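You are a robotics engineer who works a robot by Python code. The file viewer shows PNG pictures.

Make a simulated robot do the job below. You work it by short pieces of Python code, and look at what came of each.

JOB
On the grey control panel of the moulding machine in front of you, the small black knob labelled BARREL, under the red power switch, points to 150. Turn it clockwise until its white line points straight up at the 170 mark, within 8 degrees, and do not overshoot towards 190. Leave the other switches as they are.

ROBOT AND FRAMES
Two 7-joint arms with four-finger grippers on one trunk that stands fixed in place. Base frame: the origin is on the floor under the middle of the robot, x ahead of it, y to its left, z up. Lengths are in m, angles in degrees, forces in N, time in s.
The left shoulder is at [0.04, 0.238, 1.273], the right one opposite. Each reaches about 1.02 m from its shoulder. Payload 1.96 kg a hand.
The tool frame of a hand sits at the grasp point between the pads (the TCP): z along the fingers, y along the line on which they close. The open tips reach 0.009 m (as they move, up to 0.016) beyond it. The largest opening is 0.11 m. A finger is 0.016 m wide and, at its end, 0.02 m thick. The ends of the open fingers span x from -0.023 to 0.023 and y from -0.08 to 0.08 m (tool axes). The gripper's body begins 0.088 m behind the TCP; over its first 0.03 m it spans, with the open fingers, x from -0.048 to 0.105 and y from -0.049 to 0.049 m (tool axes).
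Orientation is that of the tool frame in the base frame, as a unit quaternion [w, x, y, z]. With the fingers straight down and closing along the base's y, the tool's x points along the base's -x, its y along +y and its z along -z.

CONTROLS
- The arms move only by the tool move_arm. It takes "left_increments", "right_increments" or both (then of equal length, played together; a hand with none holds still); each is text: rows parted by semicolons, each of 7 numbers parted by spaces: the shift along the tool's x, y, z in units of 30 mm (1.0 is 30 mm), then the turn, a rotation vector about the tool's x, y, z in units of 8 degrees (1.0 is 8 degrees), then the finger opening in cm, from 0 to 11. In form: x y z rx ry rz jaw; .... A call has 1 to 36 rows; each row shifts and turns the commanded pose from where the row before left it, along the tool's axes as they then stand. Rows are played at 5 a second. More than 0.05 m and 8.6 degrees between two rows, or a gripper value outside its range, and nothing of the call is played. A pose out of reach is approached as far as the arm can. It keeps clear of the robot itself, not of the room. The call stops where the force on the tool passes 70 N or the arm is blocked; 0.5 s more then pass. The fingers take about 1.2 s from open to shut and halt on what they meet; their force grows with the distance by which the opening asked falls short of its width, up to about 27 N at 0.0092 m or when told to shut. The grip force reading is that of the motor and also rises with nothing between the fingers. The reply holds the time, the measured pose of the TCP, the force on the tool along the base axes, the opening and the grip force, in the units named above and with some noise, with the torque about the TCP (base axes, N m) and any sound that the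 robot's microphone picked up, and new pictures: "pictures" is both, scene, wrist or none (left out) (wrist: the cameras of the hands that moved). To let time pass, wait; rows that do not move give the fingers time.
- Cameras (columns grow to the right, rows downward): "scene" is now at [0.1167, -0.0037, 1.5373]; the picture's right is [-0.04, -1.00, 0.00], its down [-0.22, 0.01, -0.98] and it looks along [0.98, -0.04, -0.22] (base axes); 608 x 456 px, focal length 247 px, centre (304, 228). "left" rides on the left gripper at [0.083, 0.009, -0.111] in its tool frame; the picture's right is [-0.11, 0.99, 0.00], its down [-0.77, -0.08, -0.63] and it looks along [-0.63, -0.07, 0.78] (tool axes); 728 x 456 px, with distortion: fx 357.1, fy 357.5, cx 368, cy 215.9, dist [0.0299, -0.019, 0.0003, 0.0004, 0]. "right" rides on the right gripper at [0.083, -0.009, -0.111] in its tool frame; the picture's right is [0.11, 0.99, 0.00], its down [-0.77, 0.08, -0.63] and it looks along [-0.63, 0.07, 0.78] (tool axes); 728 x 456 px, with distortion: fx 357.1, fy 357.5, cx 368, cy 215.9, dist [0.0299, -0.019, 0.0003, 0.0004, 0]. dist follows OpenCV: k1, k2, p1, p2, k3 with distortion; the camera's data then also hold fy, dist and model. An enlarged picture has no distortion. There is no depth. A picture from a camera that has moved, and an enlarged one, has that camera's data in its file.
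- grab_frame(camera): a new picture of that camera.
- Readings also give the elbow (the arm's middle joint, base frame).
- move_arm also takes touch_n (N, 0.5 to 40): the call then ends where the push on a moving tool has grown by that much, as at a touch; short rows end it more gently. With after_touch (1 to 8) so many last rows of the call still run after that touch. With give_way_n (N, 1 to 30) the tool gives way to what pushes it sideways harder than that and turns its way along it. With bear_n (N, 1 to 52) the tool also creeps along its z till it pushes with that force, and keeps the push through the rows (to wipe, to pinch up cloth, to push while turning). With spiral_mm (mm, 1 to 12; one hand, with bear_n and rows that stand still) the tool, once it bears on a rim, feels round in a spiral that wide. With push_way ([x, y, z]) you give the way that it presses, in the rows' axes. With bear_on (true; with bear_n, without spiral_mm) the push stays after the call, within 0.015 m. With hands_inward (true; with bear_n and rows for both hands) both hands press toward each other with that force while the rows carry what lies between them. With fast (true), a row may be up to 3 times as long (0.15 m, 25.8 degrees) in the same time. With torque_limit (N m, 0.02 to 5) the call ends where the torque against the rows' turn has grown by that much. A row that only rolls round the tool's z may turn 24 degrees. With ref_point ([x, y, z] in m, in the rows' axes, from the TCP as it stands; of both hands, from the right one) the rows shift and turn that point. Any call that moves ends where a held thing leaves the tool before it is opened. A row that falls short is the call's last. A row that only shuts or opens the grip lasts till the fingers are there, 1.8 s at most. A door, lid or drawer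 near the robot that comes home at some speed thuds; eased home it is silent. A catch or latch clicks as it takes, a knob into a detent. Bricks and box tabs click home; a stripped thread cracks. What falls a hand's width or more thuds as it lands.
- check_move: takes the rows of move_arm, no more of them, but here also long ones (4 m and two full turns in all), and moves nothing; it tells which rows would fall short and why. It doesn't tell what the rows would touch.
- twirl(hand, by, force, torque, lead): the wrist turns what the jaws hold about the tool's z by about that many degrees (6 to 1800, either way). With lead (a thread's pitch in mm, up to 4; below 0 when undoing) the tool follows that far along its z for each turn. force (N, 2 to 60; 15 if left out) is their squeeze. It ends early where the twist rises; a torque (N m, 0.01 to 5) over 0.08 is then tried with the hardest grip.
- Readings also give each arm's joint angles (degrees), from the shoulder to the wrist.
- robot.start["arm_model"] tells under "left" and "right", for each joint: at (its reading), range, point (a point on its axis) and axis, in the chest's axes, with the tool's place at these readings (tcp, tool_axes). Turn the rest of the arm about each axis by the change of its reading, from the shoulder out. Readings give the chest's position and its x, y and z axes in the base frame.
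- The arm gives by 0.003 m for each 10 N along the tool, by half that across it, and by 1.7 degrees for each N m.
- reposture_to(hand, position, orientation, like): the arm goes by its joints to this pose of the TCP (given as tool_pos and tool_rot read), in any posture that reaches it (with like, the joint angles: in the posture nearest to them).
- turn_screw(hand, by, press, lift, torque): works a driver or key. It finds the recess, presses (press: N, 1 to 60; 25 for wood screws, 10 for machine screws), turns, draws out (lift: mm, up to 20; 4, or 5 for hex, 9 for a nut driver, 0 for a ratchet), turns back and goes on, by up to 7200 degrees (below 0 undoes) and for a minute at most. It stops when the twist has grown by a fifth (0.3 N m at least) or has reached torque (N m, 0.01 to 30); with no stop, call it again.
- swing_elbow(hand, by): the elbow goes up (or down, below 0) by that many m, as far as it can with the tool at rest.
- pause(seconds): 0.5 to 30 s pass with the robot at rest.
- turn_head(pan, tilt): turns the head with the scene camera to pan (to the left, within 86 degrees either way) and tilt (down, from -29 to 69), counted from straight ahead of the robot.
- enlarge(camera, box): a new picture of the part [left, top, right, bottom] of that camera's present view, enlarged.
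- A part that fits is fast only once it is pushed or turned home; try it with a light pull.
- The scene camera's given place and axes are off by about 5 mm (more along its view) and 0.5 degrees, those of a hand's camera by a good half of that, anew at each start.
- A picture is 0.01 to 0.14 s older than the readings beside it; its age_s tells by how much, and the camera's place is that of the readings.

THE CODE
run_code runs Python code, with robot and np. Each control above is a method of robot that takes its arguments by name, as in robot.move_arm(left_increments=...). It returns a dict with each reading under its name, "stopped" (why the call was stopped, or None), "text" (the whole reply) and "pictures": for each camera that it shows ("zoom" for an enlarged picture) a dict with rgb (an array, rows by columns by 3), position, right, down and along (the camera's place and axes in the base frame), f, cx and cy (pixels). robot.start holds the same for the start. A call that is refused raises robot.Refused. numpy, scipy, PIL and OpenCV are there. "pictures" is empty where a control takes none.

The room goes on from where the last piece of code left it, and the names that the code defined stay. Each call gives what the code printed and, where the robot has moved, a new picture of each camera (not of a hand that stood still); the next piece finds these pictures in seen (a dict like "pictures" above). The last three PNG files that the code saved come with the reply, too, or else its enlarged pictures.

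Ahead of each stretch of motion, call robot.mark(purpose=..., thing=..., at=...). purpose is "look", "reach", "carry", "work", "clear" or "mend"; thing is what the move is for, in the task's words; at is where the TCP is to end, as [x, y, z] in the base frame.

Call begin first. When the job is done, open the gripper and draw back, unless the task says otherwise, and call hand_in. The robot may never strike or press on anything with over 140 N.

Request:
begin()

```text
The code runs in /workdir/runs/start0.
time: 0.0
left_tool_pos: [0.3094, 0.194, 1.339]
left_tool_rot: [0.001, -0.04, 0.999, -0.001]
left_contact_force: [0.3, 0.7, -0.3]
left_wrist_torque: [0.01, 0.04, -0.02]
left_gripper_width: 0.1097
left_grip_force: 0.0
left_joint angles: [152.8, 44.0, -109.4, 130.2, -71.8, 102.7, -131.5]
left_elbow: [0.2058, 0.5213, 1.5709]
right_tool_pos: [0.4293, -0.125, 1.296]
right_tool_rot: [0.0, -0.039, 0.999, 0.0]
right_contact_force: [0.1, -0.2, 0.1]
right_wrist_torque: [0.01, -0.01, 0.0]
right_gripper_width: 0.1099
right_grip_force: 0.0
right_joint angles: [109.4, 32.5, -72.4, 116.6, -112.2, 135.2, -144.2]
right_elbow: [0.4043, -0.449, 1.4152]
chest position: [-0.0005, 0.0003, 1.2726]
chest axes: [[1.0, 0.0, 0.0], [0.0, 1.0, 0.0], [0.0, 0.0, 1.0]]
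head pan, tilt: [-2.2, 12.6]
at 0 s; pictures: scene, right, left
```

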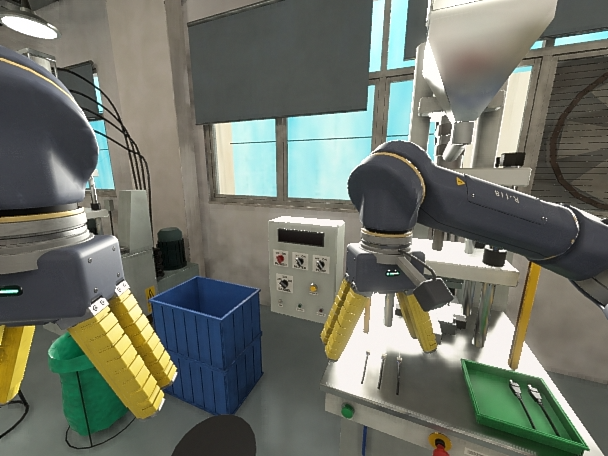

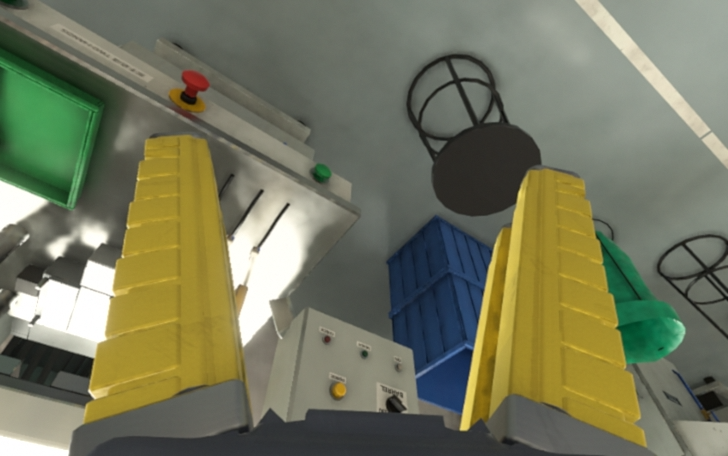

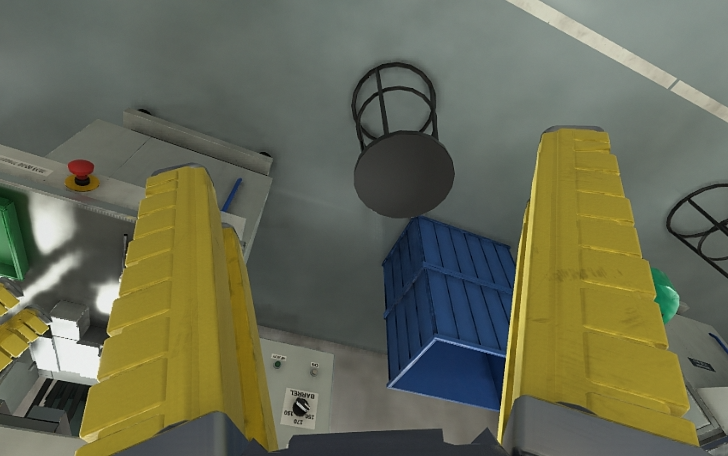

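```python
from PIL import Image
import json
S=robot.start
print(S.keys())
for k,p in S['pictures'].items():
    print(k,{a:b for a,b in p.items() if a!='rgb'})
z1=robot.enlarge(camera='scene',box=[255,205,365,330])
z2=robot.enlarge(camera='left',box=[250,340,350,440])
z3=robot.enlarge(camera='right',box=[270,300,430,420])
for z in (z1,z2,z3):
    print(z['text'])
    print({a:(b if a!='rgb' else b.shape) for a,b in z['pictures']['zoom'].items()})
print(json.dumps(S['arm_model']))
```

```text
dict_keys(['stopped', 'text', 'time', 'left_tool_pos', 'left_tool_rot', 'left_contact_force', 'left_wrist_torque', 'left_gripper_width', 'left_grip_force', 'left_joint angles', 'left_elbow', 'right_tool_pos', 'right_tool_rot', 'right_contact_force', 'right_wrist_torque', 'right_gripper_width', 'right_grip_force', 'right_joint angles', 'right_elbow', 'chest position', 'chest axes', 'head pan, tilt', 'pictures', 'arm_model'])
scene {'position': array([ 0.1167, -0.0037,  1.5373]), 'right': array([-0.0386, -0.9993,  0.    ]), 'down': array([-0.2179,  0.0084, -0.9759]), 'along': array([ 0.9752, -0.0377, -0.2181]), 'f': 246.6, 'cx': 304.0, 'cy': 228.0, 'age_s': 0.112}
right {'position': array([ 0.3478, -0.1374,  1.4066]), 'right': array([-1.838e-01,  9.829e-01,  6.000e-04]), 'down': array([0.7638, 0.1424, 0.6296]), 'along': array([ 0.6187,  0.1162, -0.777 ]), 'f': 357.1, 'cx': 368.0, 'cy': 215.9, 'fy': 357.5, 'dist': array([ 0.0299, -0.019 ,  0.0003,  0.0004,  0.    ]), 'model': 'radial', 'age_s': 0.094}
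left {'position': array([0.2256, 0.1972, 1.45  ]), 'right': array([ 0.0266,  0.9997, -0.0012]), 'down': array([ 0.7762, -0.0199,  0.6301]), 'along': array([ 0.6299, -0.0176, -0.7765]), 'f': 357.1, 'cx': 368.0, 'cy': 215.9, 'fy': 357.5, 'dist': array([ 0.0299, -0.019 ,  0.0003,  0.0004,  0.    ]), 'model': 'radial', 'age_s': 0.093}
3.65 times; it has an f, cx and cy of its own
{'position': array([ 0.1167, -0.0037,  1.5373]), 'right': array([-0.0386, -0.9993,  0.    ]), 'down': array([-0.2179,  0.0084, -0.9759]), 'along': array([ 0.9752, -0.0377, -0.2181]), 'f': 899.5, 'cx': 282.1, 'cy': 83.9, 'age_s': 0.112, 'rgb': (456, 608, 3)}
4.60 times; it has an f, cx and cy of its own
{'position': array([0.2256, 0.1972, 1.45  ]), 'right': array([ 0.0266,  0.9997, -0.0012]), 'down': array([ 0.7762, -0.0199,  0.6301]), 'along': array([ 0.6299, -0.0176, -0.7765]), 'f': 1641.8, 'cx': 674.9, 'cy': -566.7, 'age_s': 0.093, 'rgb': (453, 728, 3)}
3.82 times; it has an f, cx and cy of its own
{'position': array([ 0.3478, -0.1374,  1.4066]), 'right': array([-1.838e-01,  9.829e-01,  6.000e-04]), 'down': array([0.7638, 0.1424, 0.6296]), 'along': array([ 0.6187,  0.1162, -0.777 ]), 'f': 1365.6, 'cx': 432.5, 'cy': -320.1, 'age_s': 0.094, 'rgb': (453, 728, 3)}
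{"left": {"at": [152.81, 44.04, -109.44, 130.18, -71.79, 102.74, -131.52], "range": [[-66.0, 170.0], [-23.0, 147.0], [-147.0, 147.0], [2.0, 144.0], [-164.0, 164.0], [-164.0, 164.0], [-172.0, 172.0]], "point": [[0.04, 0.1611, 0.0], [0.04, 0.2383, 0.0], [0.0836, 0.3306, 0.0849], [0.2051, 0.5235, 0.2972], [0.2528, 0.4204, 0.3134], [0.3096, 0.1947, 0.294], [0.3096, 0.1946, 0.239]], "axis": [[0.0, -1.0, 0.0], [-0.8895, 0.0, 0.457], [-0.3285, -0.6952, -0.6394], [0.7331, 0.2392, -0.6367], [-0.2431, 0.9664, 0.0832], [0.5993, 0.6253, 0.4999], [-0.001, 0.0014, 1.0]], "slides": [false, false, false, false, false, false, false], "tcp": [0.3098, 0.1944, 0.0661], "tool_axes": [[-0.9967, -0.0808, -0.0009], [-0.0808, 0.9967, -0.0015], [0.001, -0.0014, -1.0]]}, "right": {"at": [109.4, 32.45, -72.39, 116.56, -112.23, 135.18, -144.16], "range": [[-66.0, 170.0], [-23.0, 147.0], [-147.0, 147.0], [2.0, 144.0], [-164.0, 164.0], [-164.0, 164.0], [-172.0, 172.0]], "point": [[0.04, -0.1611, 0.0], [0.04, -0.2383, 0.0], [0.1457, -0.3096, 0.0372], [0.4048, -0.4492, 0.1391], [0.4325, -0.3477, 0.1851], [0.4292, -0.1236, 0.2509], [0.4292, -0.1236, 0.1959]], "axis": [[0.0, -1.0, 0.0], [0.3321, 0.0, -0.9432], [0.7959, -0.5366, 0.2803], [-0.4697, -0.2553, 0.8451], [-0.0142, 0.9593, 0.2819], [-0.5608, 0.66, -0.5], [-0.0001, 0.0003, -1.0]], "slides": [false, false, false, false, false, false, false], "tcp": [0.4291, -0.1236, 0.0231], "tool_axes": [[-0.9969, -0.0788, 0.0001], [-0.0788, 0.9969, 0.0003], [-0.0001, 0.0003, -1.0]]}}
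at 0 s; pictures: 002_zoom.png, 003_zoom.png, 004_zoom.png
```

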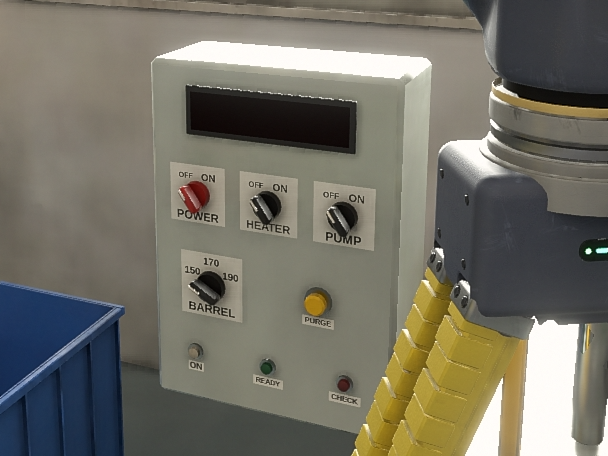

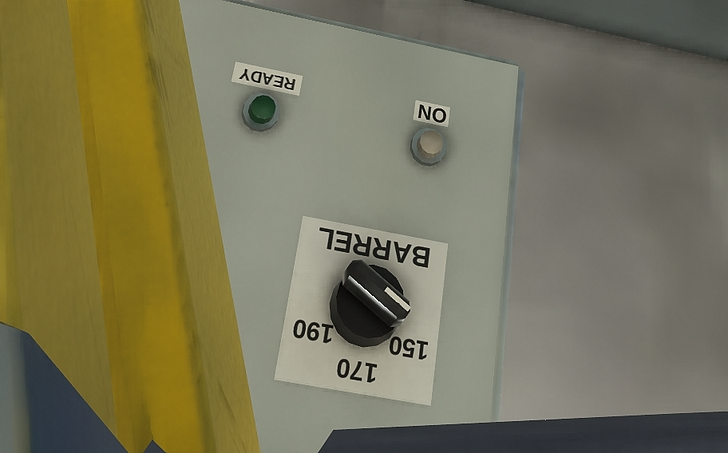

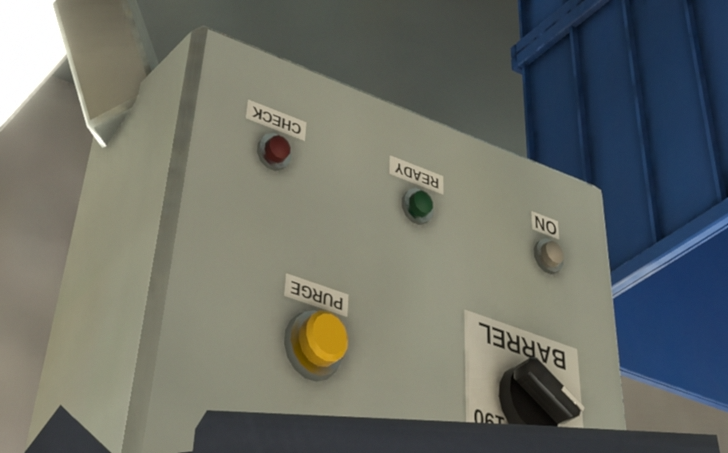

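```python
def ray(p,u,v):
    import cv2
    if 'dist' in p and p.get('dist') is not None:
        K=np.array([[p['f'],0,p['cx']],[0,p.get('fy',p['f']),p['cy']],[0,0,1]])
        x,y=cv2.undistortPoints(np.array([[[u,v]]],float),K,np.array(p['dist'],float))[0,0]
    else:
        x=(u-p['cx'])/p['f'];y=(v-p['cy'])/p['f']
    d=p['right']*x+p['down']*y+p['along']
    return np.array(p['position']),d/np.linalg.norm(d)
def tri(rs):
    A=np.zeros((3,3));b=np.zeros(3)
    for o,d in rs:
        M=np.eye(3)-np.outer(d,d);A+=M;b+=M@o
    X=np.linalg.solve(A,b)
    return X,[round(float(np.linalg.norm(np.cross(X-o,d))),4) for o,d in rs]
Z1,Z2,Z3=[z['pictures']['zoom'] for z in (z1,z2,z3)]
pts={
'lblBL':[(182.5,310),(447.5,243),(578,348.5)],
'lblBR':[(242,322),(303.5,216),(464.5,310)],
'lblTL':[(181,249.5),(431,405.5),None],
'lblTR':[(242,258.5),(275,380),None],
'ON':[(196,366),(432,113),(545,224.5)],
'READY':[(268,381),(267,79),(416,175)],
'CHECK':[(344,398),None,(276.5,120)],
'PURGE':[(318,321.5),None,(316.5,295.5)],
'ONlamp':[(194,351.5),(430,143),(551,255)],
'green':[(266,368),(262,107),(421,204)],
}
P={}
for k,v in pts.items():
    rs=[ray(p,*q) for p,q in zip((Z1,Z2,Z3),v) if q]
    P[k],e=tri(rs);print(k,P[k].round(4),e)
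z4=robot.enlarge(camera='scene',box=[265,263,305,303])
z5=robot.enlarge(camera='left',box=[275,382,325,432])
z6=robot.enlarge(camera='scene',box=[230,190,430,400])
```

```text
lblBL [1.0267 0.067  1.0804] [0.0032, 0.0015, 0.0018]
lblBR [0.9972 0.002  1.0805] [0.0031, 0.0013, 0.0018]
lblTL [1.0101 0.0687 1.1588] [0.0002, 0.0002]
lblTR [0.9852 0.0041 1.1579] [0.0007, 0.0007]
ON [1.0211 0.0529 1.0168] [0.0035, 0.0016, 0.002]
READY [ 0.984  -0.0251  1.0183] [0.003, 0.0012, 0.0018]
CHECK [ 0.9696 -0.1024  1.0046] [0.0008, 0.0008]
PURGE [ 0.9808 -0.0748  1.088 ] [0.0004, 0.0004]
ONlamp [1.0186 0.0544 1.0351] [0.0037, 0.0019, 0.002]
green [ 0.9793 -0.0231  1.0363] [0.0032, 0.0015, 0.0018]
at 0 s; pictures: 005_zoom.png, 006_zoom.png, 007_zoom.png
```

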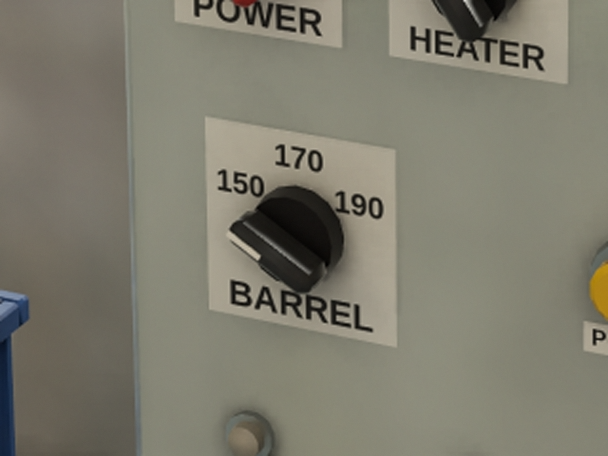

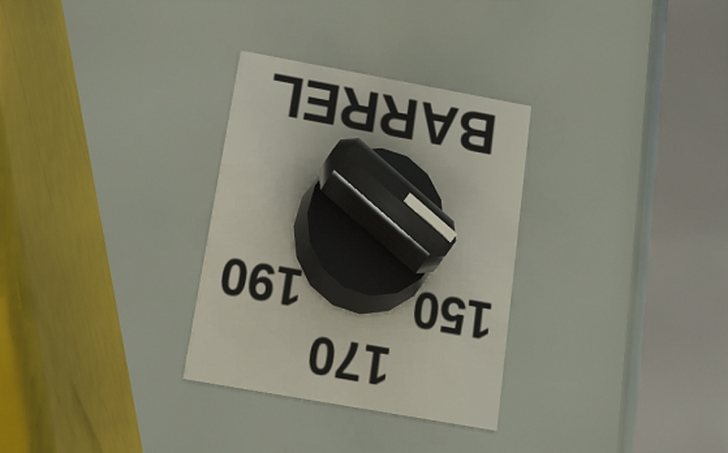

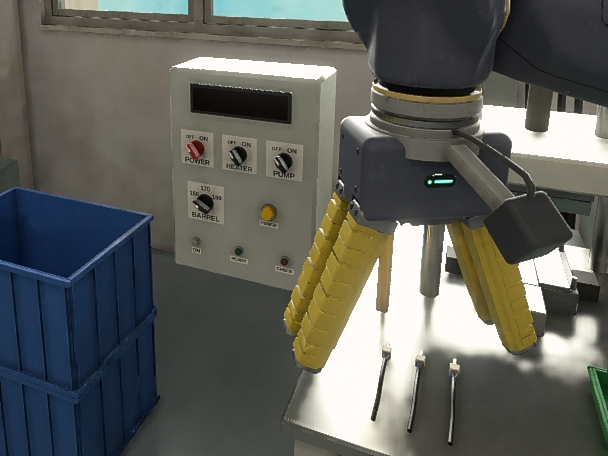

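```python
from scipy.optimize import least_squares
from scipy.spatial.transform import Rotation as Rot, Slerp
Z4,Z5=[z['pictures']['zoom'] for z in (z4,z5)]
def proj(p,X,dp=np.zeros(3),dr=np.zeros(3)):
    R=Rot.from_rotvec(dr).as_matrix()
    d=np.asarray(X)-(p['position']+dp)
    x,y,z=d@(R@p['right']),d@(R@p['down']),d@(R@p['along'])
    x/=z;y/=z
    if p.get('dist') is not None:
        k1,k2,p1,p2,k3=p['dist'];r2=x*x+y*y
        s=1+k1*r2+k2*r2*r2+k3*r2**3
        x,y=x*s+2*p1*x*y+p2*(r2+2*x*x),y*s+p1*(r2+2*y*y)+2*p2*x*y
    return np.array([p['f']*x+p['cx'],p.get('fy',p['f'])*y+p['cy']])
# observations: name, camera id, picture, uv
obs=[('TL',0,Z4,(205.5,116.5)),('TR',0,Z4,(395.5,150)),('BL',0,Z4,(209.5,309.5)),('BR',0,Z4,(397.5,347)),
('BR',1,Z5,(241,51)),('BL',1,Z5,(531,105.5)),('TL',1,Z5,(497,431)),('TR',1,Z5,(183.5,379)),
('BL',2,Z3,(578,348.5)),('BR',2,Z3,(464.5,310)),
('ON',0,Z1,(196,366)),('ON',1,Z2,(432,113)),('ON',2,Z3,(545,224.5)),
('READY',0,Z1,(268,381)),('READY',1,Z2,(267,79)),('READY',2,Z3,(416,175)),
('CHECK',0,Z1,(344,398)),('CHECK',2,Z3,(276.5,120)),
('PURGE',0,Z1,(318,321.5)),('PURGE',2,Z3,(316.5,295.5)),
('Lin',0,Z4,(259,258)),('Lout',0,Z4,(229,235.5)),('Lin',1,Z5,(407.5,197)),('Lout',1,Z5,(453.5,238))]
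def frame(yaw):
    n=np.array([np.cos(yaw),np.sin(yaw),0]);r=np.array([np.sin(yaw),-np.cos(yaw),0]);return n,r,np.array([0,0,1.])
def model(q):
    C=q[:3];n,r,u=frame(q[3]);w,h=q[4:6]
    M={'TL':C-w/2*r+h/2*u,'TR':C+w/2*r+h/2*u,'BL':C-w/2*r-h/2*u,'BR':C+w/2*r-h/2*u,
    'ON':C+q[6]*r+q[9]*u,'READY':C+q[7]*r+q[9]*u,'CHECK':C+q[8]*r+q[9]*u,'PURGE':C+q[10]*r+q[11]*u,
    'Lin':C+q[12]*r+q[13]*u-q[16]*n,'Lout':C+q[14]*r+q[15]*u-q[16]*n}
    return M
def res(q):
    M=model(q);o=[]
    cp=q[17:].reshape(3,6)
    for k,c,p,uv in obs:
        o+=list((proj(p,M[k],cp[c,:3],cp[c,3:])-uv)/1.0)
    for c,s in enumerate((1,.6,.6)):
        o+=list(cp[c,:3]/(0.004*s))+list(cp[c,3:]/(np.radians(.4)*s))
    return np.array(o)
q0=np.r_[1.0,.035,1.12,-.38,.07,.078,-.02,.06,.14,-.1,.12,-.03,0,0,-.015,.01,.03,np.zeros(18)]
s=least_squares(res,q0);q=s.x
sd=np.sqrt(np.diag(np.linalg.inv(s.jac.T@s.jac)))
print(q[:17].round(4),np.degrees(q[3]));print(sd[:17].round(4));print(q[17:].reshape(3,6).round(4));print(s.fun.round(1))
print('line angle',np.degrees(np.arctan2(q[14]-q[12],q[15]-q[13])))
qfit0=q.copy()
```

```text
[ 1.0144  0.0337  1.1149 -0.4285  0.072   0.0722 -0.0202  0.0656  0.1507
 -0.099   0.1209 -0.0185 -0.0024  0.0013 -0.0139  0.0081  0.0262] -24.553024305618113
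[0.011  0.0027 0.0055 0.0058 0.001  0.001  0.0005 0.001  0.0022 0.0014
 0.0017 0.0006 0.0005 0.0007 0.0005 0.0007 0.0014]
[[ 0.0014  0.0009  0.0005 -0.0014  0.0013 -0.0042]
 [-0.0003  0.0002 -0.0008  0.0015 -0.0005  0.0006]
 [-0.0002 -0.0005  0.0006 -0.0002  0.0001  0.0011]]
[-0.1  0.9 -0.1 -0.2  0.7  0.3 -0.4 -0.  -0.  -0.3  0.4  0.5  0.1 -0.
 -0.2  0.4 -0.2  0.4 -0.2 -0.4  0.7 -0.3 -0.3  0.5  0.7 -0.2  0.3  0.6
  0.2 -0.1  0.2 -0.5 -0.1  0.5 -0.2  0.6 -0.4  0.4 -0.2  0.1  0.4  0.3
 -0.7 -1.5  0.3  0.2 -0.4 -1.   0.4  0.2  0.1 -0.2  0.2 -0.6 -0.1  0.1
 -0.3  0.4 -0.1  0.1 -0.1 -0.2  0.3 -0.1  0.   0.3]
line angle -59.8213125149814
at 0 s; pictures: none, as the robot has not moved
```

```python
def Rq(qv): return Rot.from_quat([qv[1],qv[2],qv[3],qv[0]])
def pose(r,h='left'): return np.array(r[h+'_tool_pos']),Rq(r[h+'_tool_rot'])
def toolR(yaw,roll,camup=False):
    n,r,u=frame(yaw)
    x=u if camup else -u
    R=Rot.from_matrix(np.c_[x,np.cross(n,x),n])
    return R*Rot.from_euler('z',roll,degrees=True)
def rows(poses,jaws):
    out=[]
    for (p0,R0),(p1,R1),j in zip(poses[:-1],poses[1:],jaws):
        d=R0.inv().apply(p1-p0)/0.03;w=np.degrees((R0.inv()*R1).as_rotvec())/8
        out.append(' '.join('%.4f'%v for v in (*d,*w,j)))
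    return '; '.join(out)
def line(a,b,N,ease=False):
    sl=Slerp([0,1],Rot.concatenate([a[1],b[1]]))
    ts=np.linspace(0,1,N+1)
    if ease: ts=0.5*ts+0.5*(3*ts**2-2*ts**3)
    return [(a[0]+(b[0]-a[0])*t,sl(min(t,1))) for t in ts]
C=q[:3];yaw=q[3];n,r_,u_=frame(yaw)
p0=pose(S)
for camup in (False,True):
    Rg=toolR(yaw,-60,camup)
    print('camup',camup,'angle',np.degrees((p0[1].inv()*Rg).magnitude()))
    pre=(C-0.12*n,Rg);g=(C-0.028*n,Rg);e=(C-0.028*n,toolR(yaw,0,camup))
    ps=line(p0,pre,22)+line(pre,g,4)[1:]+line(g,e,8)[1:]
    c=robot.check_move(left_increments=rows(ps,[4]*len(ps)))
    print(c['text']);print({k:v for k,v in c.items() if k not in('text','pictures')})
```

```text
camup False angle 93.90311792193253
every row is in reach
{'stopped': None, 'every row is in reach': ''}
camup True angle 158.3170024548354
left hand would fall short: row 15, 16, 17, 18, 19, 20, 21, 22, 29, 30, 31, 32, 33, 34 (row 15: joint 3, 5 at its end (1 is at the shoulder); short by 0.02 m and 5.0 degrees; another posture of the arm reaches the last pose)
{'stopped': None, 'left hand would fall short': 'row 15, 16, 17, 18, 19, 20, 21, 22, 29, 30, 31, 32, 33, 34 (row 15: joint 3, 5 at its end (1 is at the shoulder); short by 0.02 m and 5.0 degrees; another posture of the arm reaches the last pose)'}
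at 0 s; pictures: scene
```

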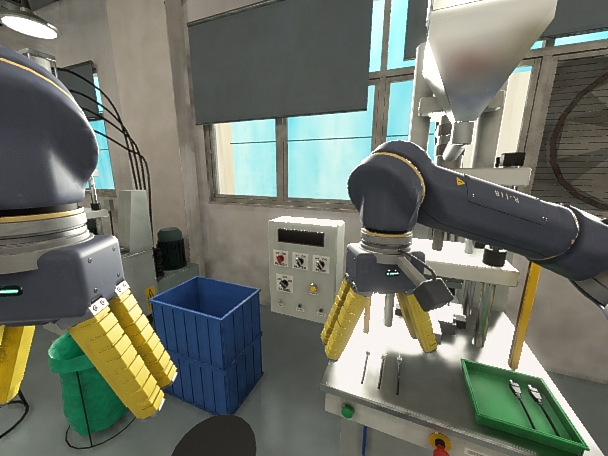

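```python
Rg=toolR(yaw,-60)
pre=(C-0.095*n,Rg)
def line(a,b,N,ease=0.0):
    sl=Slerp([0,1],Rot.concatenate([a[1],b[1]]))
    ts=np.linspace(0,1,N+1)
    ts=(1-ease)*ts+ease*(3*ts**2-2*ts**3)
    return [(a[0]+(b[0]-a[0])*t,sl(min(max(t,0),1))) for t in ts]
N=21
ps=line(p0,pre,N,0.85)
rw=rows(ps,np.interp(np.arange(N),[0,14],[10.6,4.0]))
c=robot.check_move(left_increments=rw);print(c['text'])
if 'every row' in c['text']:
    robot.mark(purpose='reach',thing='BARREL knob',at=[float(v) for v in pre[0]])
    r=robot.move_arm(left_increments=rw,pictures='both');print(r['text'])
    cmd=pre
    pm=pose(r);print(pm[0]-cmd[0],np.degrees((cmd[1].inv()*pm[1]).as_rotvec()))
```

```text
every row is in reach
time: 5.0
left_tool_pos: [0.9272, 0.0754, 1.1157]
left_tool_rot: [0.522, -0.218, 0.674, -0.475]
left_contact_force: [0.3, -0.5, -0.4]
left_wrist_torque: [-0.01, 0.03, -0.03]
left_gripper_width: 0.0409
left_grip_force: 3.3
left_joint angles: [55.0, 11.7, -37.1, 64.4, -158.4, 19.6, -114.1]
left_elbow: [0.4119, 0.3063, 1.0441]
right_tool_pos: [0.4293, -0.1249, 1.296]
right_tool_rot: [0.0, -0.039, 0.999, 0.0]
right_contact_force: [0.0, -0.8, 0.6]
right_wrist_torque: [-0.01, 0.0, 0.02]
right_gripper_width: 0.1099
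right_grip_force: 0.1
right_joint angles: [109.4, 32.4, -72.4, 116.6, -112.2, 135.2, -144.2]
right_elbow: [0.4043, -0.449, 1.4152]
left joints allow a turn about the tool's z of: [70.0, -160.0]
chest position: [-0.0005, 0.0003, 1.2726]
chest axes: [[1.0, 0.0, 0.0], [0.0, 1.0, 0.0], [0.0, 0.0, 1.0]]
head pan, tilt: [-2.2, 12.6]
[-0.0007967   0.00225489  0.00076322] [-0.2707839  -0.04670246 -0.22470981]
at 5 s; pictures: scene, left
```

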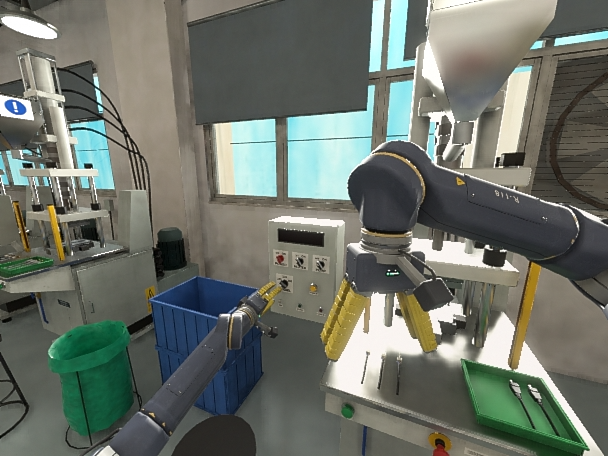

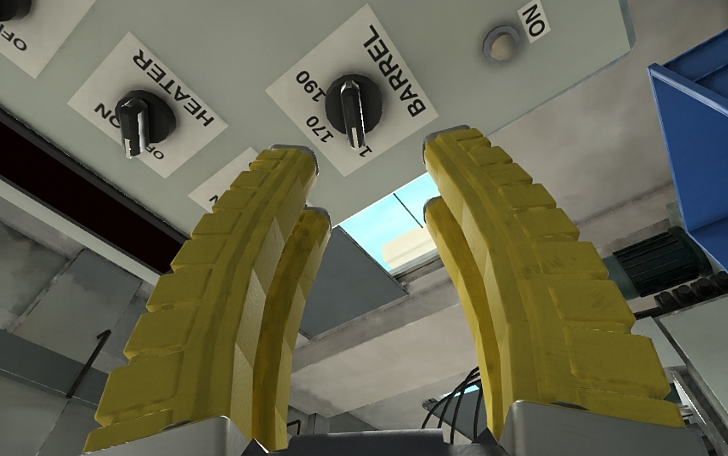

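```python
r_pre=r
z7=robot.enlarge(camera='left',box=[250,0,450,185])
z8=robot.enlarge(camera='left',box=[310,65,400,160])
z9=robot.enlarge(camera='scene',box=[230,250,320,335])
Z7,Z8,Z9=[z['pictures']['zoom'] for z in (z7,z8,z9)]
L1=seen['left']
for p in (L1,Z7,Z8): print({a:b for a,b in p.items() if a!='rgb'})
print({k:proj(Z7,v).round(1) for k,v in model(q).items()})
```

```text
{'position': array([0.7987, 0.0598, 1.0658]), 'right': array([ 0.2404,  0.5362, -0.8091]), 'down': array([-0.3127,  0.8319,  0.4584]), 'along': array([0.9189, 0.1429, 0.3676]), 'f': 357.1, 'cx': 368.0, 'cy': 215.9, 'fy': 357.5, 'dist': array([ 0.0299, -0.019 ,  0.0003,  0.0004,  0.    ]), 'model': 'radial', 'age_s': 0.09}
{'position': array([0.7987, 0.0598, 1.0658]), 'right': array([ 0.2404,  0.5362, -0.8091]), 'down': array([-0.3127,  0.8319,  0.4584]), 'along': array([0.9189, 0.1429, 0.3676]), 'f': 883.6, 'cx': 408.3, 'cy': 529.5, 'age_s': 0.09}
{'position': array([0.7987, 0.0598, 1.0658]), 'right': array([ 0.2404,  0.5362, -0.8091]), 'down': array([-0.3127,  0.8319,  0.4584]), 'along': array([0.9189, 0.1429, 0.3676]), 'f': 1715.6, 'cx': 426.3, 'cy': 721.2, 'age_s': 0.09}
{'TL': array([372.3, 429.8]), 'TR': array([185.6, 219.7]), 'BL': array([604.9, 283.4]), 'BR': array([438.2,  12.7]), 'ON': array([835.3,  58.6]), 'READY': array([ 654.1, -420.2]), 'CHECK': array([  316.2, -1313.4]), 'PURGE': array([  52.3, -397.2]), 'Lin': array([401.5, 310.5]), 'Lout': array([407.7, 364.6])}
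at 5 s; pictures: 014_zoom.png, 015_zoom.png, 016_zoom.png
```

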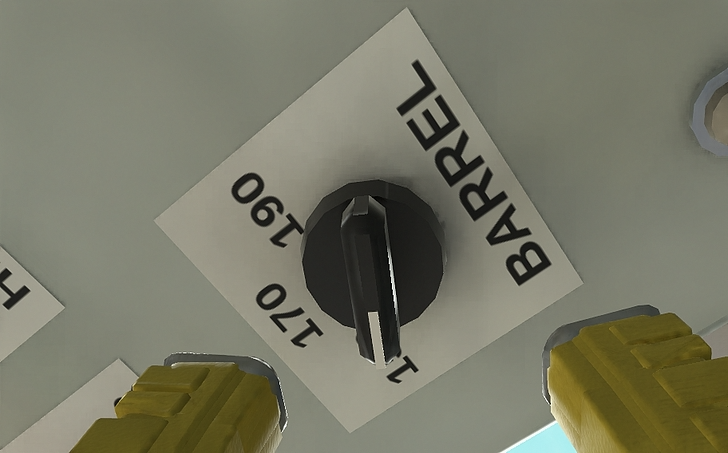

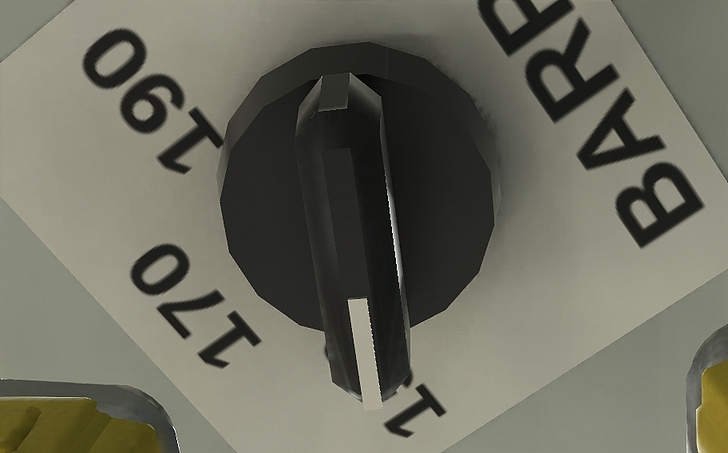

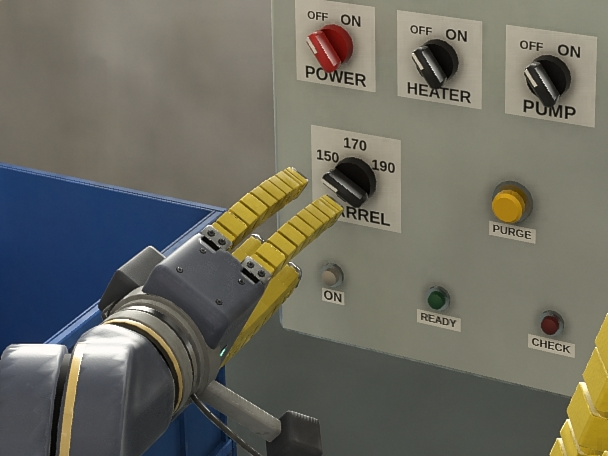

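```python
obs2=obs+[('BR',1,Z7,(407.5,7.5)),('TR',1,Z7,(153.5,219.5)),('BL',1,Z7,(583.5,283)),('TL',1,Z7,(350,432.5)),
('Lin',1,Z8,(357.5,299)),('Lout',1,Z8,(373,406)),('ON',1,L1,(533.5,21))]
def cam_off(p,c6):
    B=np.c_[p['right'],p['down'],p['along']]
    return B@c6[:3],B@c6[3:]
def res2(q,obs_):
    M=model(q);o=[]
    cp=q[17:35].reshape(3,6)
    for k,c,p,uv in obs_:
        dp,dr=cam_off(p,cp[c])
        if c==1 and p['position'][0]<0.5: dp=dp+q[35:38];dr=dr+q[38:41]
        o+=list((proj(p,M[k],dp,dr)-uv)/(2.0 if k[0]=='L' else 1.0))
    for c,s in enumerate((1,.6,.6)):
        o+=list(cp[c,:3]/(0.004*s))+list(cp[c,3:]/(np.radians(.4)*s))
    o+=list(q[35:38]/0.001)+list(q[38:41]/0.002)
    return np.array(o)
s=least_squares(res2,np.r_[qfit0[:17],np.zeros(24)],args=(obs2,));q=s.x
sd=np.sqrt(np.diag(np.linalg.inv(s.jac.T@s.jac)))
print(q[:17].round(4),np.degrees(q[3]));print(sd[:17].round(4));print(q[17:].reshape(4,6).round(4));print(s.fun.round(1))
print('line angle',np.degrees(np.arctan2(q[14]-q[12],q[15]-q[13])))
C=q[:3];yaw=q[3];n,r_,u_=frame(yaw)
cL=q[23:29]
def ray2(p,u,v,c6=None):
    o,d=ray(p,u,v);dp,dr=cam_off(p,cL if c6 is None else c6)
    return o+dp,Rot.from_rotvec(dr).apply(d)
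def onplane(p,u,v,h,c6=None):
    o,d=ray2(p,u,v,c6);t=((C-h*n)-o)@n/(d@n);X=o+t*d-C
    return np.array([X@r_,X@u_])
for h in (0.006,0.008,0.01,0.012):
    pp=np.array([onplane(Z8,*uv,h) for uv in [(220,200),(229,254),(260,298),(306,326),(414,320),(457,292),(485,247),(494,194),(481,142),(449,98),(231,147),(262,103)]])
    f=least_squares(lambda c:np.linalg.norm(pp-c[:2],axis=1)-c[2],[0,0,.017]);print(h,f.x.round(4))
for uv,h in [((296,135),.02),((381,112),.02),((333,385),.02),((411,368),.02),((333,108),.021),((337,75),.01),((341,150),.026)]:
    print(uv,Rot.from_euler('z',-60,degrees=True).apply([*onplane(Z8,*uv,h),0]).round(4))
pm=pose(r_pre)
# fingertips inner edges in tool frame
for uv in [(318,165),(422.5,152),(331,222),(423.5,212)]:
    o,d=ray2(L1,*uv);o=pm[1].inv().apply(o-pm[0]);d=pm[1].inv().apply(d)
    print(uv,(o+d*(0.008-o[2])/d[2]).round(4))
print('knob in tool',pm[1].inv().apply(C-pm[0]))
```

```text
[ 1.0071  0.0315  1.119  -0.4317  0.0714  0.0715 -0.02    0.065   0.1492
 -0.098   0.1198 -0.0183 -0.0023  0.0014 -0.0138  0.008   0.0259] -24.73610787101467
[0.0021 0.0017 0.0017 0.0047 0.0003 0.0003 0.0004 0.0005 0.0008 0.0004
 0.0007 0.0006 0.0003 0.0002 0.0003 0.0002 0.0005]
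[[-0.0005  0.0001  0.0022 -0.0001  0.0058 -0.0005]
 [-0.0002  0.0003  0.0006 -0.0011 -0.0008  0.0028]
 [-0.0005  0.0001 -0.001  -0.0006  0.0006 -0.0001]
 [-0.0001 -0.0002 -0.0001  0.      0.     -0.0006]]
[-0.   0.6 -0.1 -0.4  0.7  0.1 -0.5 -0.1 -0.1 -0.4  0.5  0.4  0.1 -0.2
 -0.3  0.2 -0.1  0.5 -0.1 -0.4  0.7 -0.5 -0.4  0.6  0.5 -0.1  0.2  0.5
  0.2  0.   0.2 -0.6 -0.2  0.5 -0.2  0.4 -0.4  0.4 -0.2  0.1  0.2 -0.
 -0.4 -0.9  0.   0.1 -0.2 -0.6 -0.1 -0.5  0.6  0.3 -0.2  0.2 -0.4  0.1
  0.   0.  -0.   0.   0.2  0.1 -0.1  0.   0.6 -0.   0.8 -0.1 -0.1  0.1
  0.2 -0.3 -0.2  0.7 -0.2  0.1 -0.4 -0.1  0.2 -0.  -0.1 -0.2 -0.1  0.
  0.  -0.3]
line angle -60.03077983693849
0.006 [-0.0003  0.0005  0.0163]
0.008 [ 0.0004 -0.      0.0161]
0.01 [ 0.001  -0.0006  0.0159]
0.012 [ 0.0016 -0.0011  0.0158]
(296, 135) [ 0.0045 -0.0138  0.    ]
(381, 112) [-0.0048 -0.0153  0.    ]
(333, 385) [0.0048 0.0159 0.    ]
(411, 368) [-0.0045  0.0147  0.    ]
(333, 108) [ 0.0001 -0.0166  0.    ]
(337, 75) [ 0.0001 -0.0163  0.    ]
(341, 150) [-0.0005 -0.014   0.    ]
(318, 165) [ 0.0143 -0.0167  0.008 ]
(422.5, 152) [0.0155 0.023  0.008 ]
(331, 222) [-0.0142 -0.0168  0.008 ]
(423.5, 212) [-0.0132  0.023   0.008 ]
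knob in tool [ 0.00423697 -0.00666347  0.09087228]
at 5 s; pictures: none, as the robot has not moved
```

```python
L0=S['pictures']['left'];R0=S['pictures']['right']
def crop(img,b,k): return Image.fromarray(img).crop(b).resize(((b[2]-b[0])*k,(b[3]-b[1])*k),Image.BICUBIC)
a=Image.new('RGB',(1200,600));a.paste(crop(L0['rgb'],(135,150,255,270),5),(0,0));a.paste(crop(L0['rgb'],(505,110,625,230),5),(600,0));a.save('a.png')
crop(L1['rgb'],(245,110,495,260),5).save('b.png')
crop(L1['rgb'],(200,380,540,456),4).save('c.png')
```

```text
at 5 s; pictures: a.png, b.png, c.png
```

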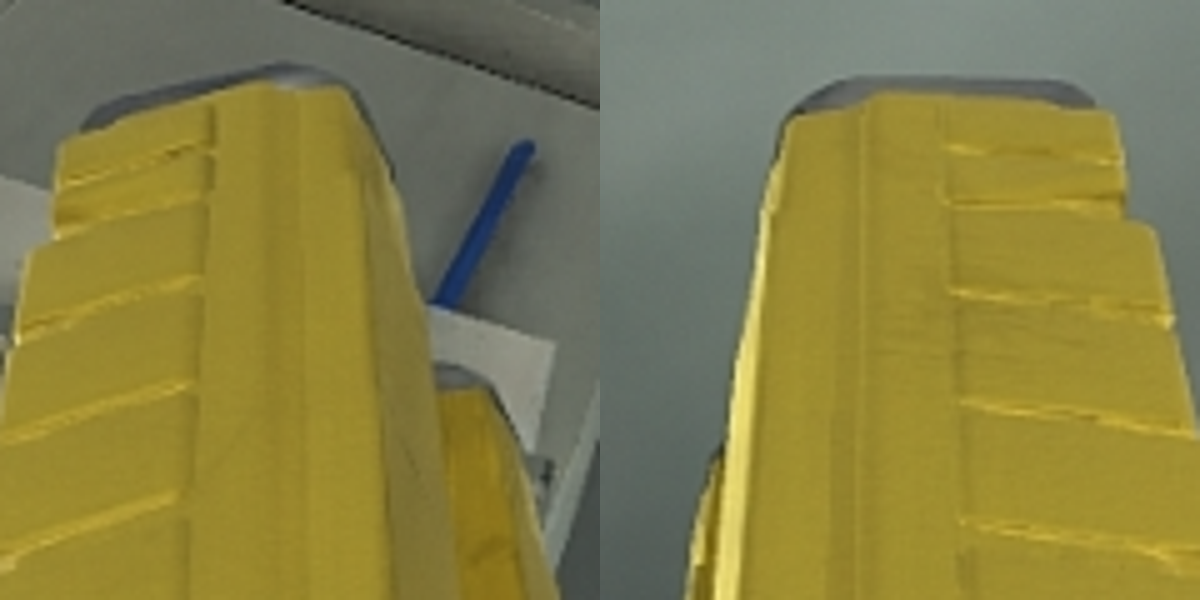

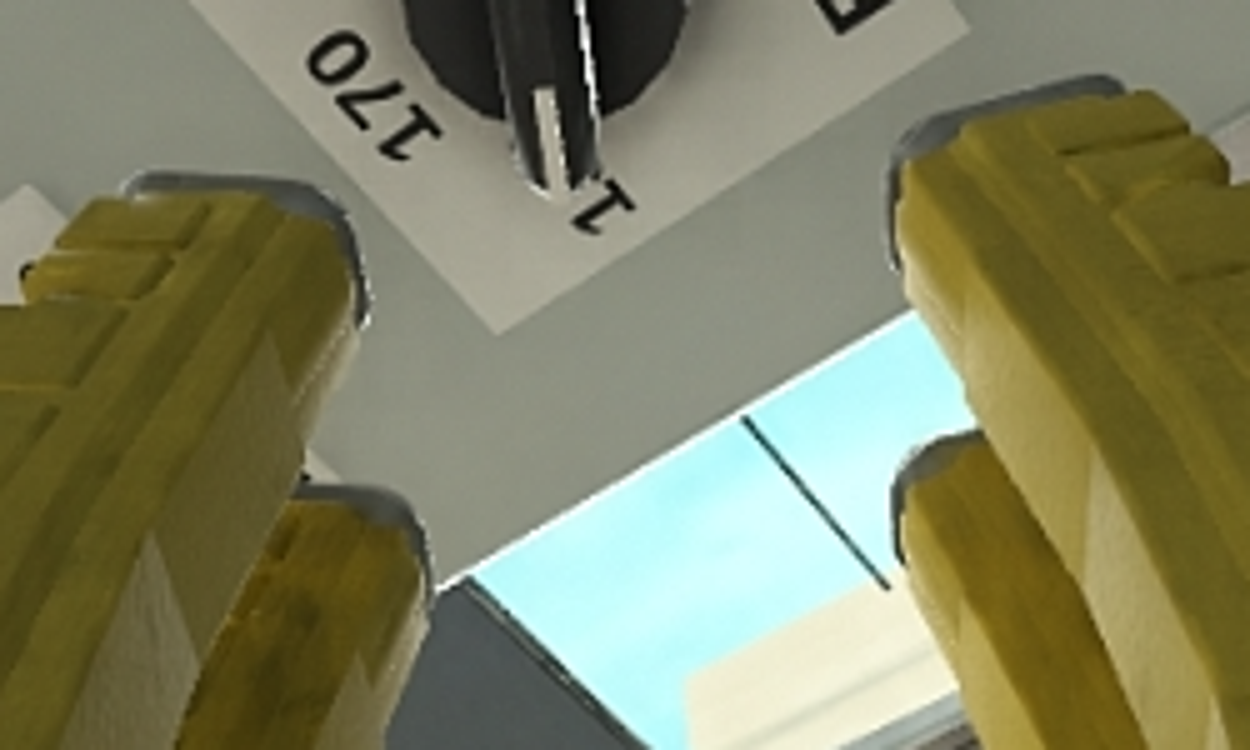

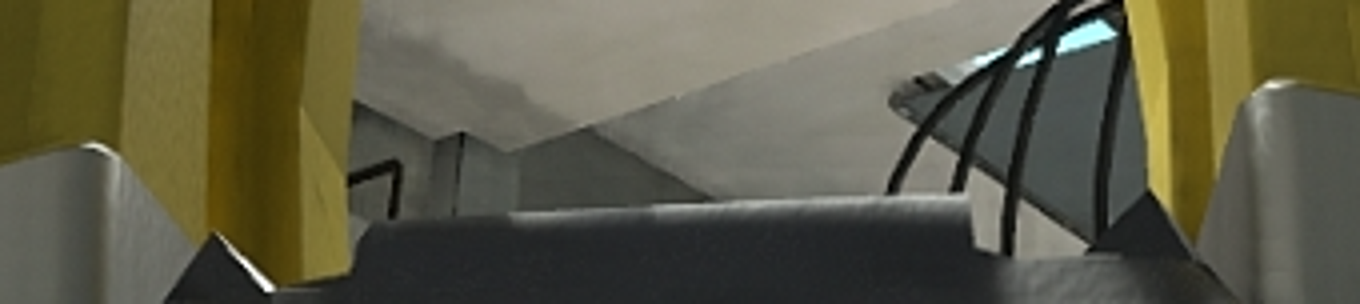

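```python
pS=pose(S)
A=lambda x,y:(135+x/5,150+y/5);B=lambda x,y:(505+(x-600)/5,110+y/5);D=lambda x,y:(245+x/5,110+y/5);E=lambda x,y:(200+x/4,380+y/4)
sym=[(L0,pS,A(60,143),B(1113,112),0.023),(L0,pS,A(346,88),B(790,117),0.021),(L0,pS,A(32,250),B(1155,226),0.023),(L0,pS,A(200,280),B(952,292),0.023),
(L1,pm,D(92,200),D(1150,92),0.023),(L1,pm,D(128,305),D(1115,215),0.023),(L1,pm,D(368,322),D(897,268),0.009),(L1,pm,D(432,600),D(897,560),-0.021),
(L1,pm,E(95,143),E(1272,80),0.025),(L1,pm,E(217,233),E(1150,188),0.03),(L1,pm,E(372,224),E(968,193),0.03)]
def tl(p,ps,uv,x,c6):
    o,d=ray2(p,*uv,c6);o=ps[1].inv().apply(o-ps[0]);d=ps[1].inv().apply(d)
    return o+d*(x-o[0])/d[0]
for p,ps_,a_,b_,x in sym:
    X,Y=tl(p,ps_,a_,x,np.zeros(6)),tl(p,ps_,b_,x,np.zeros(6));print(X.round(4),Y.round(4),'mid',((X[1]+Y[1])/2).round(4),'dz',(X[2]-Y[2]).round(4))
def res3(q,obs_):
    o=list(res2(q,obs_))
    for p,ps_,a_,b_,x in sym:
        X,Y=tl(p,ps_,a_,x,q[23:29]),tl(p,ps_,b_,x,q[23:29]);o+=[(X[1]+Y[1])/2/0.0004,(X[2]-Y[2])/0.001]
    return np.array(o)
s=least_squares(res3,q,args=(obs2,));q=s.x
sd=np.sqrt(np.diag(np.linalg.inv(s.jac.T@s.jac)))
print(q[:17].round(4),np.degrees(q[3]));print(sd[:17].round(4));print(q[17:].reshape(4,6).round(4));print(s.fun.round(1))
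C=q[:3];yaw=q[3];n,r_,u_=frame(yaw);cL=q[23:29]
print('knob in tool',pm[1].inv().apply(C-pm[0]),'line angle',np.degrees(np.arctan2(q[14]-q[12],q[15]-q[13])))
```

```text
[ 0.023  -0.074  -0.0055] [ 0.023   0.0809 -0.0039] mid 0.0034 dz -0.0016
[ 0.021  -0.0572  0.0021] [0.021  0.0639 0.0033] mid 0.0033 dz -0.0012
[ 0.023  -0.0693 -0.0187] [ 0.023   0.0764 -0.0178] mid 0.0035 dz -0.0009
[ 0.023  -0.0561 -0.0237] [ 0.023   0.0628 -0.0227] mid 0.0034 dz -0.001
[ 0.023  -0.0355  0.0086] [0.023  0.0422 0.009 ] mid 0.0033 dz -0.0004
[ 0.023  -0.0294 -0.0071] [ 0.023   0.0362 -0.0076] mid 0.0034 dz 0.0005
[ 0.009  -0.0177  0.0107] [0.009  0.0243 0.0114] mid 0.0033 dz -0.0007
[-0.021  -0.0178  0.0111] [-0.021   0.0241  0.0114] mid 0.0031 dz -0.0003
[ 0.025  -0.0193 -0.0857] [ 0.025   0.0268 -0.0854] mid 0.0037 dz -0.0003
[ 0.03   -0.0114 -0.091 ] [ 0.03    0.0204 -0.0908] mid 0.0045 dz -0.0002
[ 0.03   -0.0059 -0.0909] [ 0.03    0.0144 -0.0908] mid 0.0042 dz -0.0002
[ 1.0048  0.0304  1.121  -0.4337  0.0712  0.0712 -0.02    0.0647  0.1487
 -0.0977  0.1194 -0.0183 -0.0022  0.0014 -0.0136  0.008   0.026 ] -24.846655332716
[0.0016 0.0013 0.0009 0.0047 0.0003 0.0002 0.0004 0.0004 0.0007 0.0003
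 0.0007 0.0006 0.0003 0.0002 0.0003 0.0002 0.0005]
[[-0.0002 -0.0001  0.0023  0.0005  0.0067  0.0001]
 [-0.0038  0.0007 -0.0004 -0.0011  0.0029  0.0041]
 [-0.0007  0.0002 -0.0014 -0.0012  0.0006  0.0007]
 [-0.     -0.0002 -0.     -0.0014 -0.0001 -0.0004]]
[-0.1  0.6 -0.2 -0.4  0.7  0.  -0.4 -0.1 -0.4 -0.3  0.2  0.3  0.5 -0.4
  0.1  0.3 -0.2  0.6 -0.2 -0.3  0.7 -0.4 -0.7  0.5  0.6 -0.2  0.1  0.6
  0.1  0.   0.3 -0.6 -0.3  0.5 -0.2  0.3 -0.5  0.4 -0.2  0.2  0.2 -0.
 -0.3 -0.9 -0.   0.1 -0.2 -0.6  0.2 -0.5  0.4  0.3 -0.3  0.1 -0.4  0.
  0.1  0.  -0.   0.   0.2  0.4 -0.  -0.   0.6  0.1  1.   0.  -1.6  0.3
 -0.2 -0.3  0.7  1.  -0.3  0.1 -0.6 -0.3  0.1  0.2 -0.  -0.2 -0.  -0.7
 -0.  -0.2 -0.3 -0.5 -0.3 -0.3 -0.2  0.1 -0.5 -0.2 -0.2  0.1 -0.2  0.9
 -0.1 -0.4 -0.7  0.  -0.2 -0.   1.7  0.   1.1 -0.1]
knob in tool [ 0.0050472  -0.00934467  0.08921775] line angle -60.07508548123039
at 5 s; pictures: none, as the robot has not moved
```

```python
g=(C-0.027*n,toolR(yaw,-60))
N=7
ts=np.linspace(0,1,N+1);sm=lambda t:3*np.clip(t,0,1)**2-2*np.clip(t,0,1)**3
dv=g[0]-pm[0];ax=(dv@n)*n;lat=dv-ax
sl=Slerp([0,1],Rot.concatenate([pm[1],g[1]]))
ps=[(pm[0]+ax*sm(t)+lat*sm(t/0.6),sl(float(sm(t/0.6)))) for t in ts]
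rw=rows(ps,[3.0]*N)
ps2=ps+line(g,(g[0],toolR(yaw,0)),10)[1:]
c=robot.check_move(left_increments=rows(ps2,[3.0]*20));print(c['text'])
if 'every row' in c['text']:
    robot.mark(purpose='reach',thing='BARREL knob',at=[float(v) for v in g[0]])
    r=robot.move_arm(left_increments=rw,pictures='both');print(r['text'])
    pm2=pose(r);print(pm2[1].inv().apply(C-pm2[0]),np.degrees((g[1].inv()*pm2[1]).as_rotvec()))
    za=robot.enlarge(camera='left',box=[300,115,440,255]);Za=za['pictures']['zoom']
    zb=robot.enlarge(camera='scene',box=[250,258,310,318])
    dp,dr=cam_off(Za,cL);print({k:proj(Za,v,dp,dr).round(1) for k,v in model(q).items()})
```

```text
every row is in reach
time: 6.8
left_tool_pos: [0.9812, 0.0397, 1.1209]
left_tool_rot: [0.523, -0.212, 0.672, -0.48]
left_contact_force: [1.0, -0.6, 0.5]
left_wrist_torque: [0.03, 0.01, 0.02]
left_gripper_width: 0.0317
left_grip_force: 3.6
left_joint angles: [66.1, 6.2, -49.0, 42.2, -137.4, 5.0, -118.8]
left_elbow: [0.4545, 0.2623, 1.1151]
right_tool_pos: [0.4294, -0.125, 1.2959]
right_tool_rot: [0.0, -0.039, 0.999, 0.0]
right_contact_force: [0.8, 0.2, 0.4]
right_wrist_torque: [0.0, 0.0, 0.0]
right_gripper_width: 0.1099
right_grip_force: 0.0
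right_joint angles: [109.4, 32.4, -72.4, 116.6, -112.2, 135.2, -144.2]
right_elbow: [0.4043, -0.449, 1.4152]
left joints allow a turn about the tool's z of: [80.0, -270.0]
chest position: [-0.0005, 0.0003, 1.2726]
chest axes: [[1.0, 0.0, 0.0], [0.0, 1.0, 0.0], [0.0, 0.0, 1.0]]
head pan, tilt: [-2.2, 12.6]
[-0.00124217  0.0008449   0.0253014 ] [ 0.46171908 -0.04781103 -0.05509827]
{'TL': array([329.9, 439.9]), 'TR': array([  8.9, 132.9]), 'BL': array([730.1, 228.9]), 'BR': array([ 455.5, -201.2]), 'ON': array([1172.2, -125.2]), 'READY': array([  918.9, -1020.7]), 'CHECK': array([  216.1, -3505.7]), 'PURGE': array([-303.6, -968.1]), 'Lin': array([384.2, 314.4]), 'Lout': array([393.9, 394. ])}
at 7 s; pictures: scene, left, 019_zoom.png, 020_zoom.png
```

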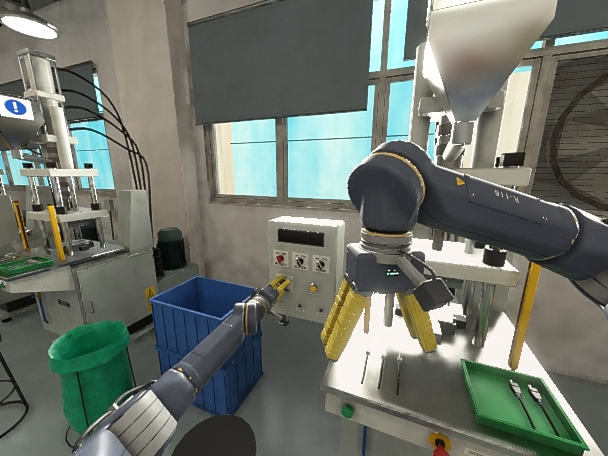

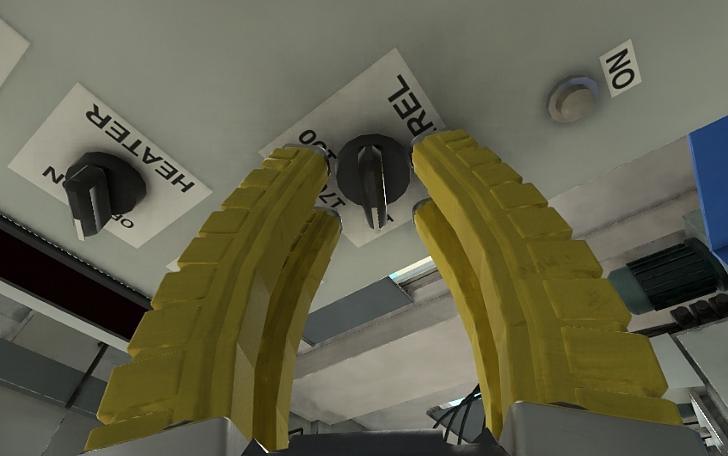

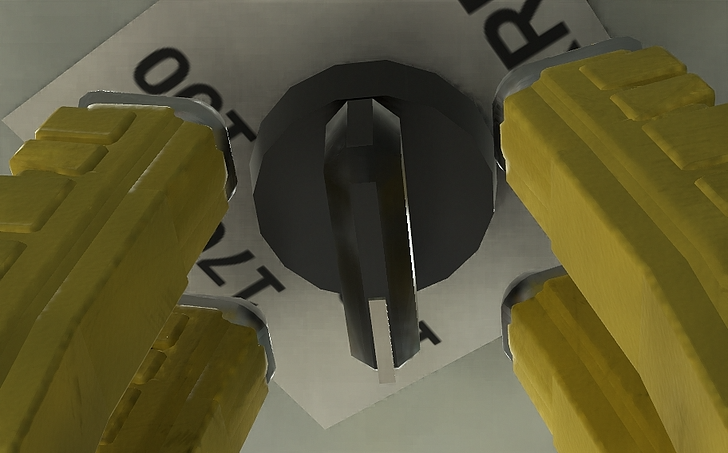

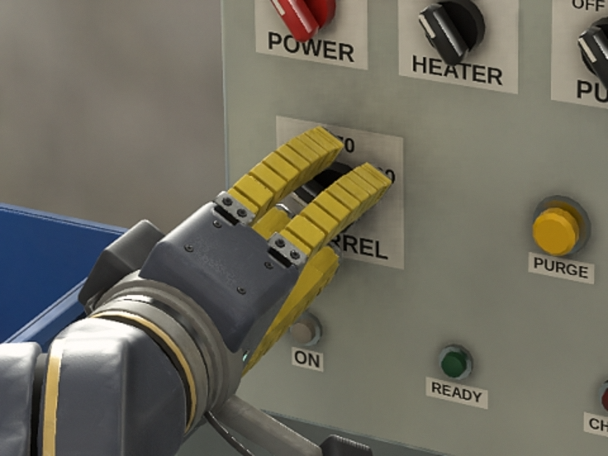

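```python
robot.mark(purpose='reach',thing='BARREL knob',at=[float(v) for v in pm2[0]])
r=robot.move_arm(left_increments='0 0 0 0 0 0 0.2',pictures='wrist');print(r['text'])
pm3=pose(r);print(pm3[1].inv().apply(C-pm3[0]),np.degrees((g[1].inv()*pm3[1]).as_rotvec()))
zc=robot.enlarge(camera='left',box=[300,115,440,255]);Zc=zc['pictures']['zoom']
```

```text
time: 7.8
left_tool_pos: [0.9807, 0.04, 1.121]
left_tool_rot: [0.524, -0.21, 0.674, -0.477]
left_contact_force: [-2.0, 0.0, -0.2]
left_mean force: [-0.61, 0.41, -0.13]
left_wrist_torque: [-0.02, 0.02, -0.01]
left_gripper_width: 0.0069
left_grip_force: 27.6
left_joint angles: [66.0, 6.3, -48.8, 42.5, -138.0, 5.5, -119.1]
left_elbow: [0.4545, 0.2623, 1.1151]
right_tool_pos: [0.4293, -0.1249, 1.296]
right_tool_rot: [0.0, -0.039, 0.999, 0.0]
right_contact_force: [-0.5, -0.6, -0.3]
right_mean force: [0.1, 0.05, -0.03]
right_wrist_torque: [-0.01, 0.03, 0.0]
right_gripper_width: 0.1099
right_grip_force: 0.0
right_joint angles: [109.4, 32.5, -72.4, 116.6, -112.2, 135.2, -144.2]
right_elbow: [0.4043, -0.449, 1.4152]
left joints allow a turn about the tool's z of: [80.0, -270.0]
chest position: [-0.0006, 0.0003, 1.2726]
chest axes: [[1.0, 0.0001, 0.0001], [-0.0001, 1.0, 0.0], [-0.0001, 0.0, 1.0]]
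head pan, tilt: [-2.2, 12.6]
[-0.00116744  0.00082512  0.02588199] [0.26479604 0.03046942 0.38233076]
at 8 s; pictures: scene, left, 023_zoom.png
```

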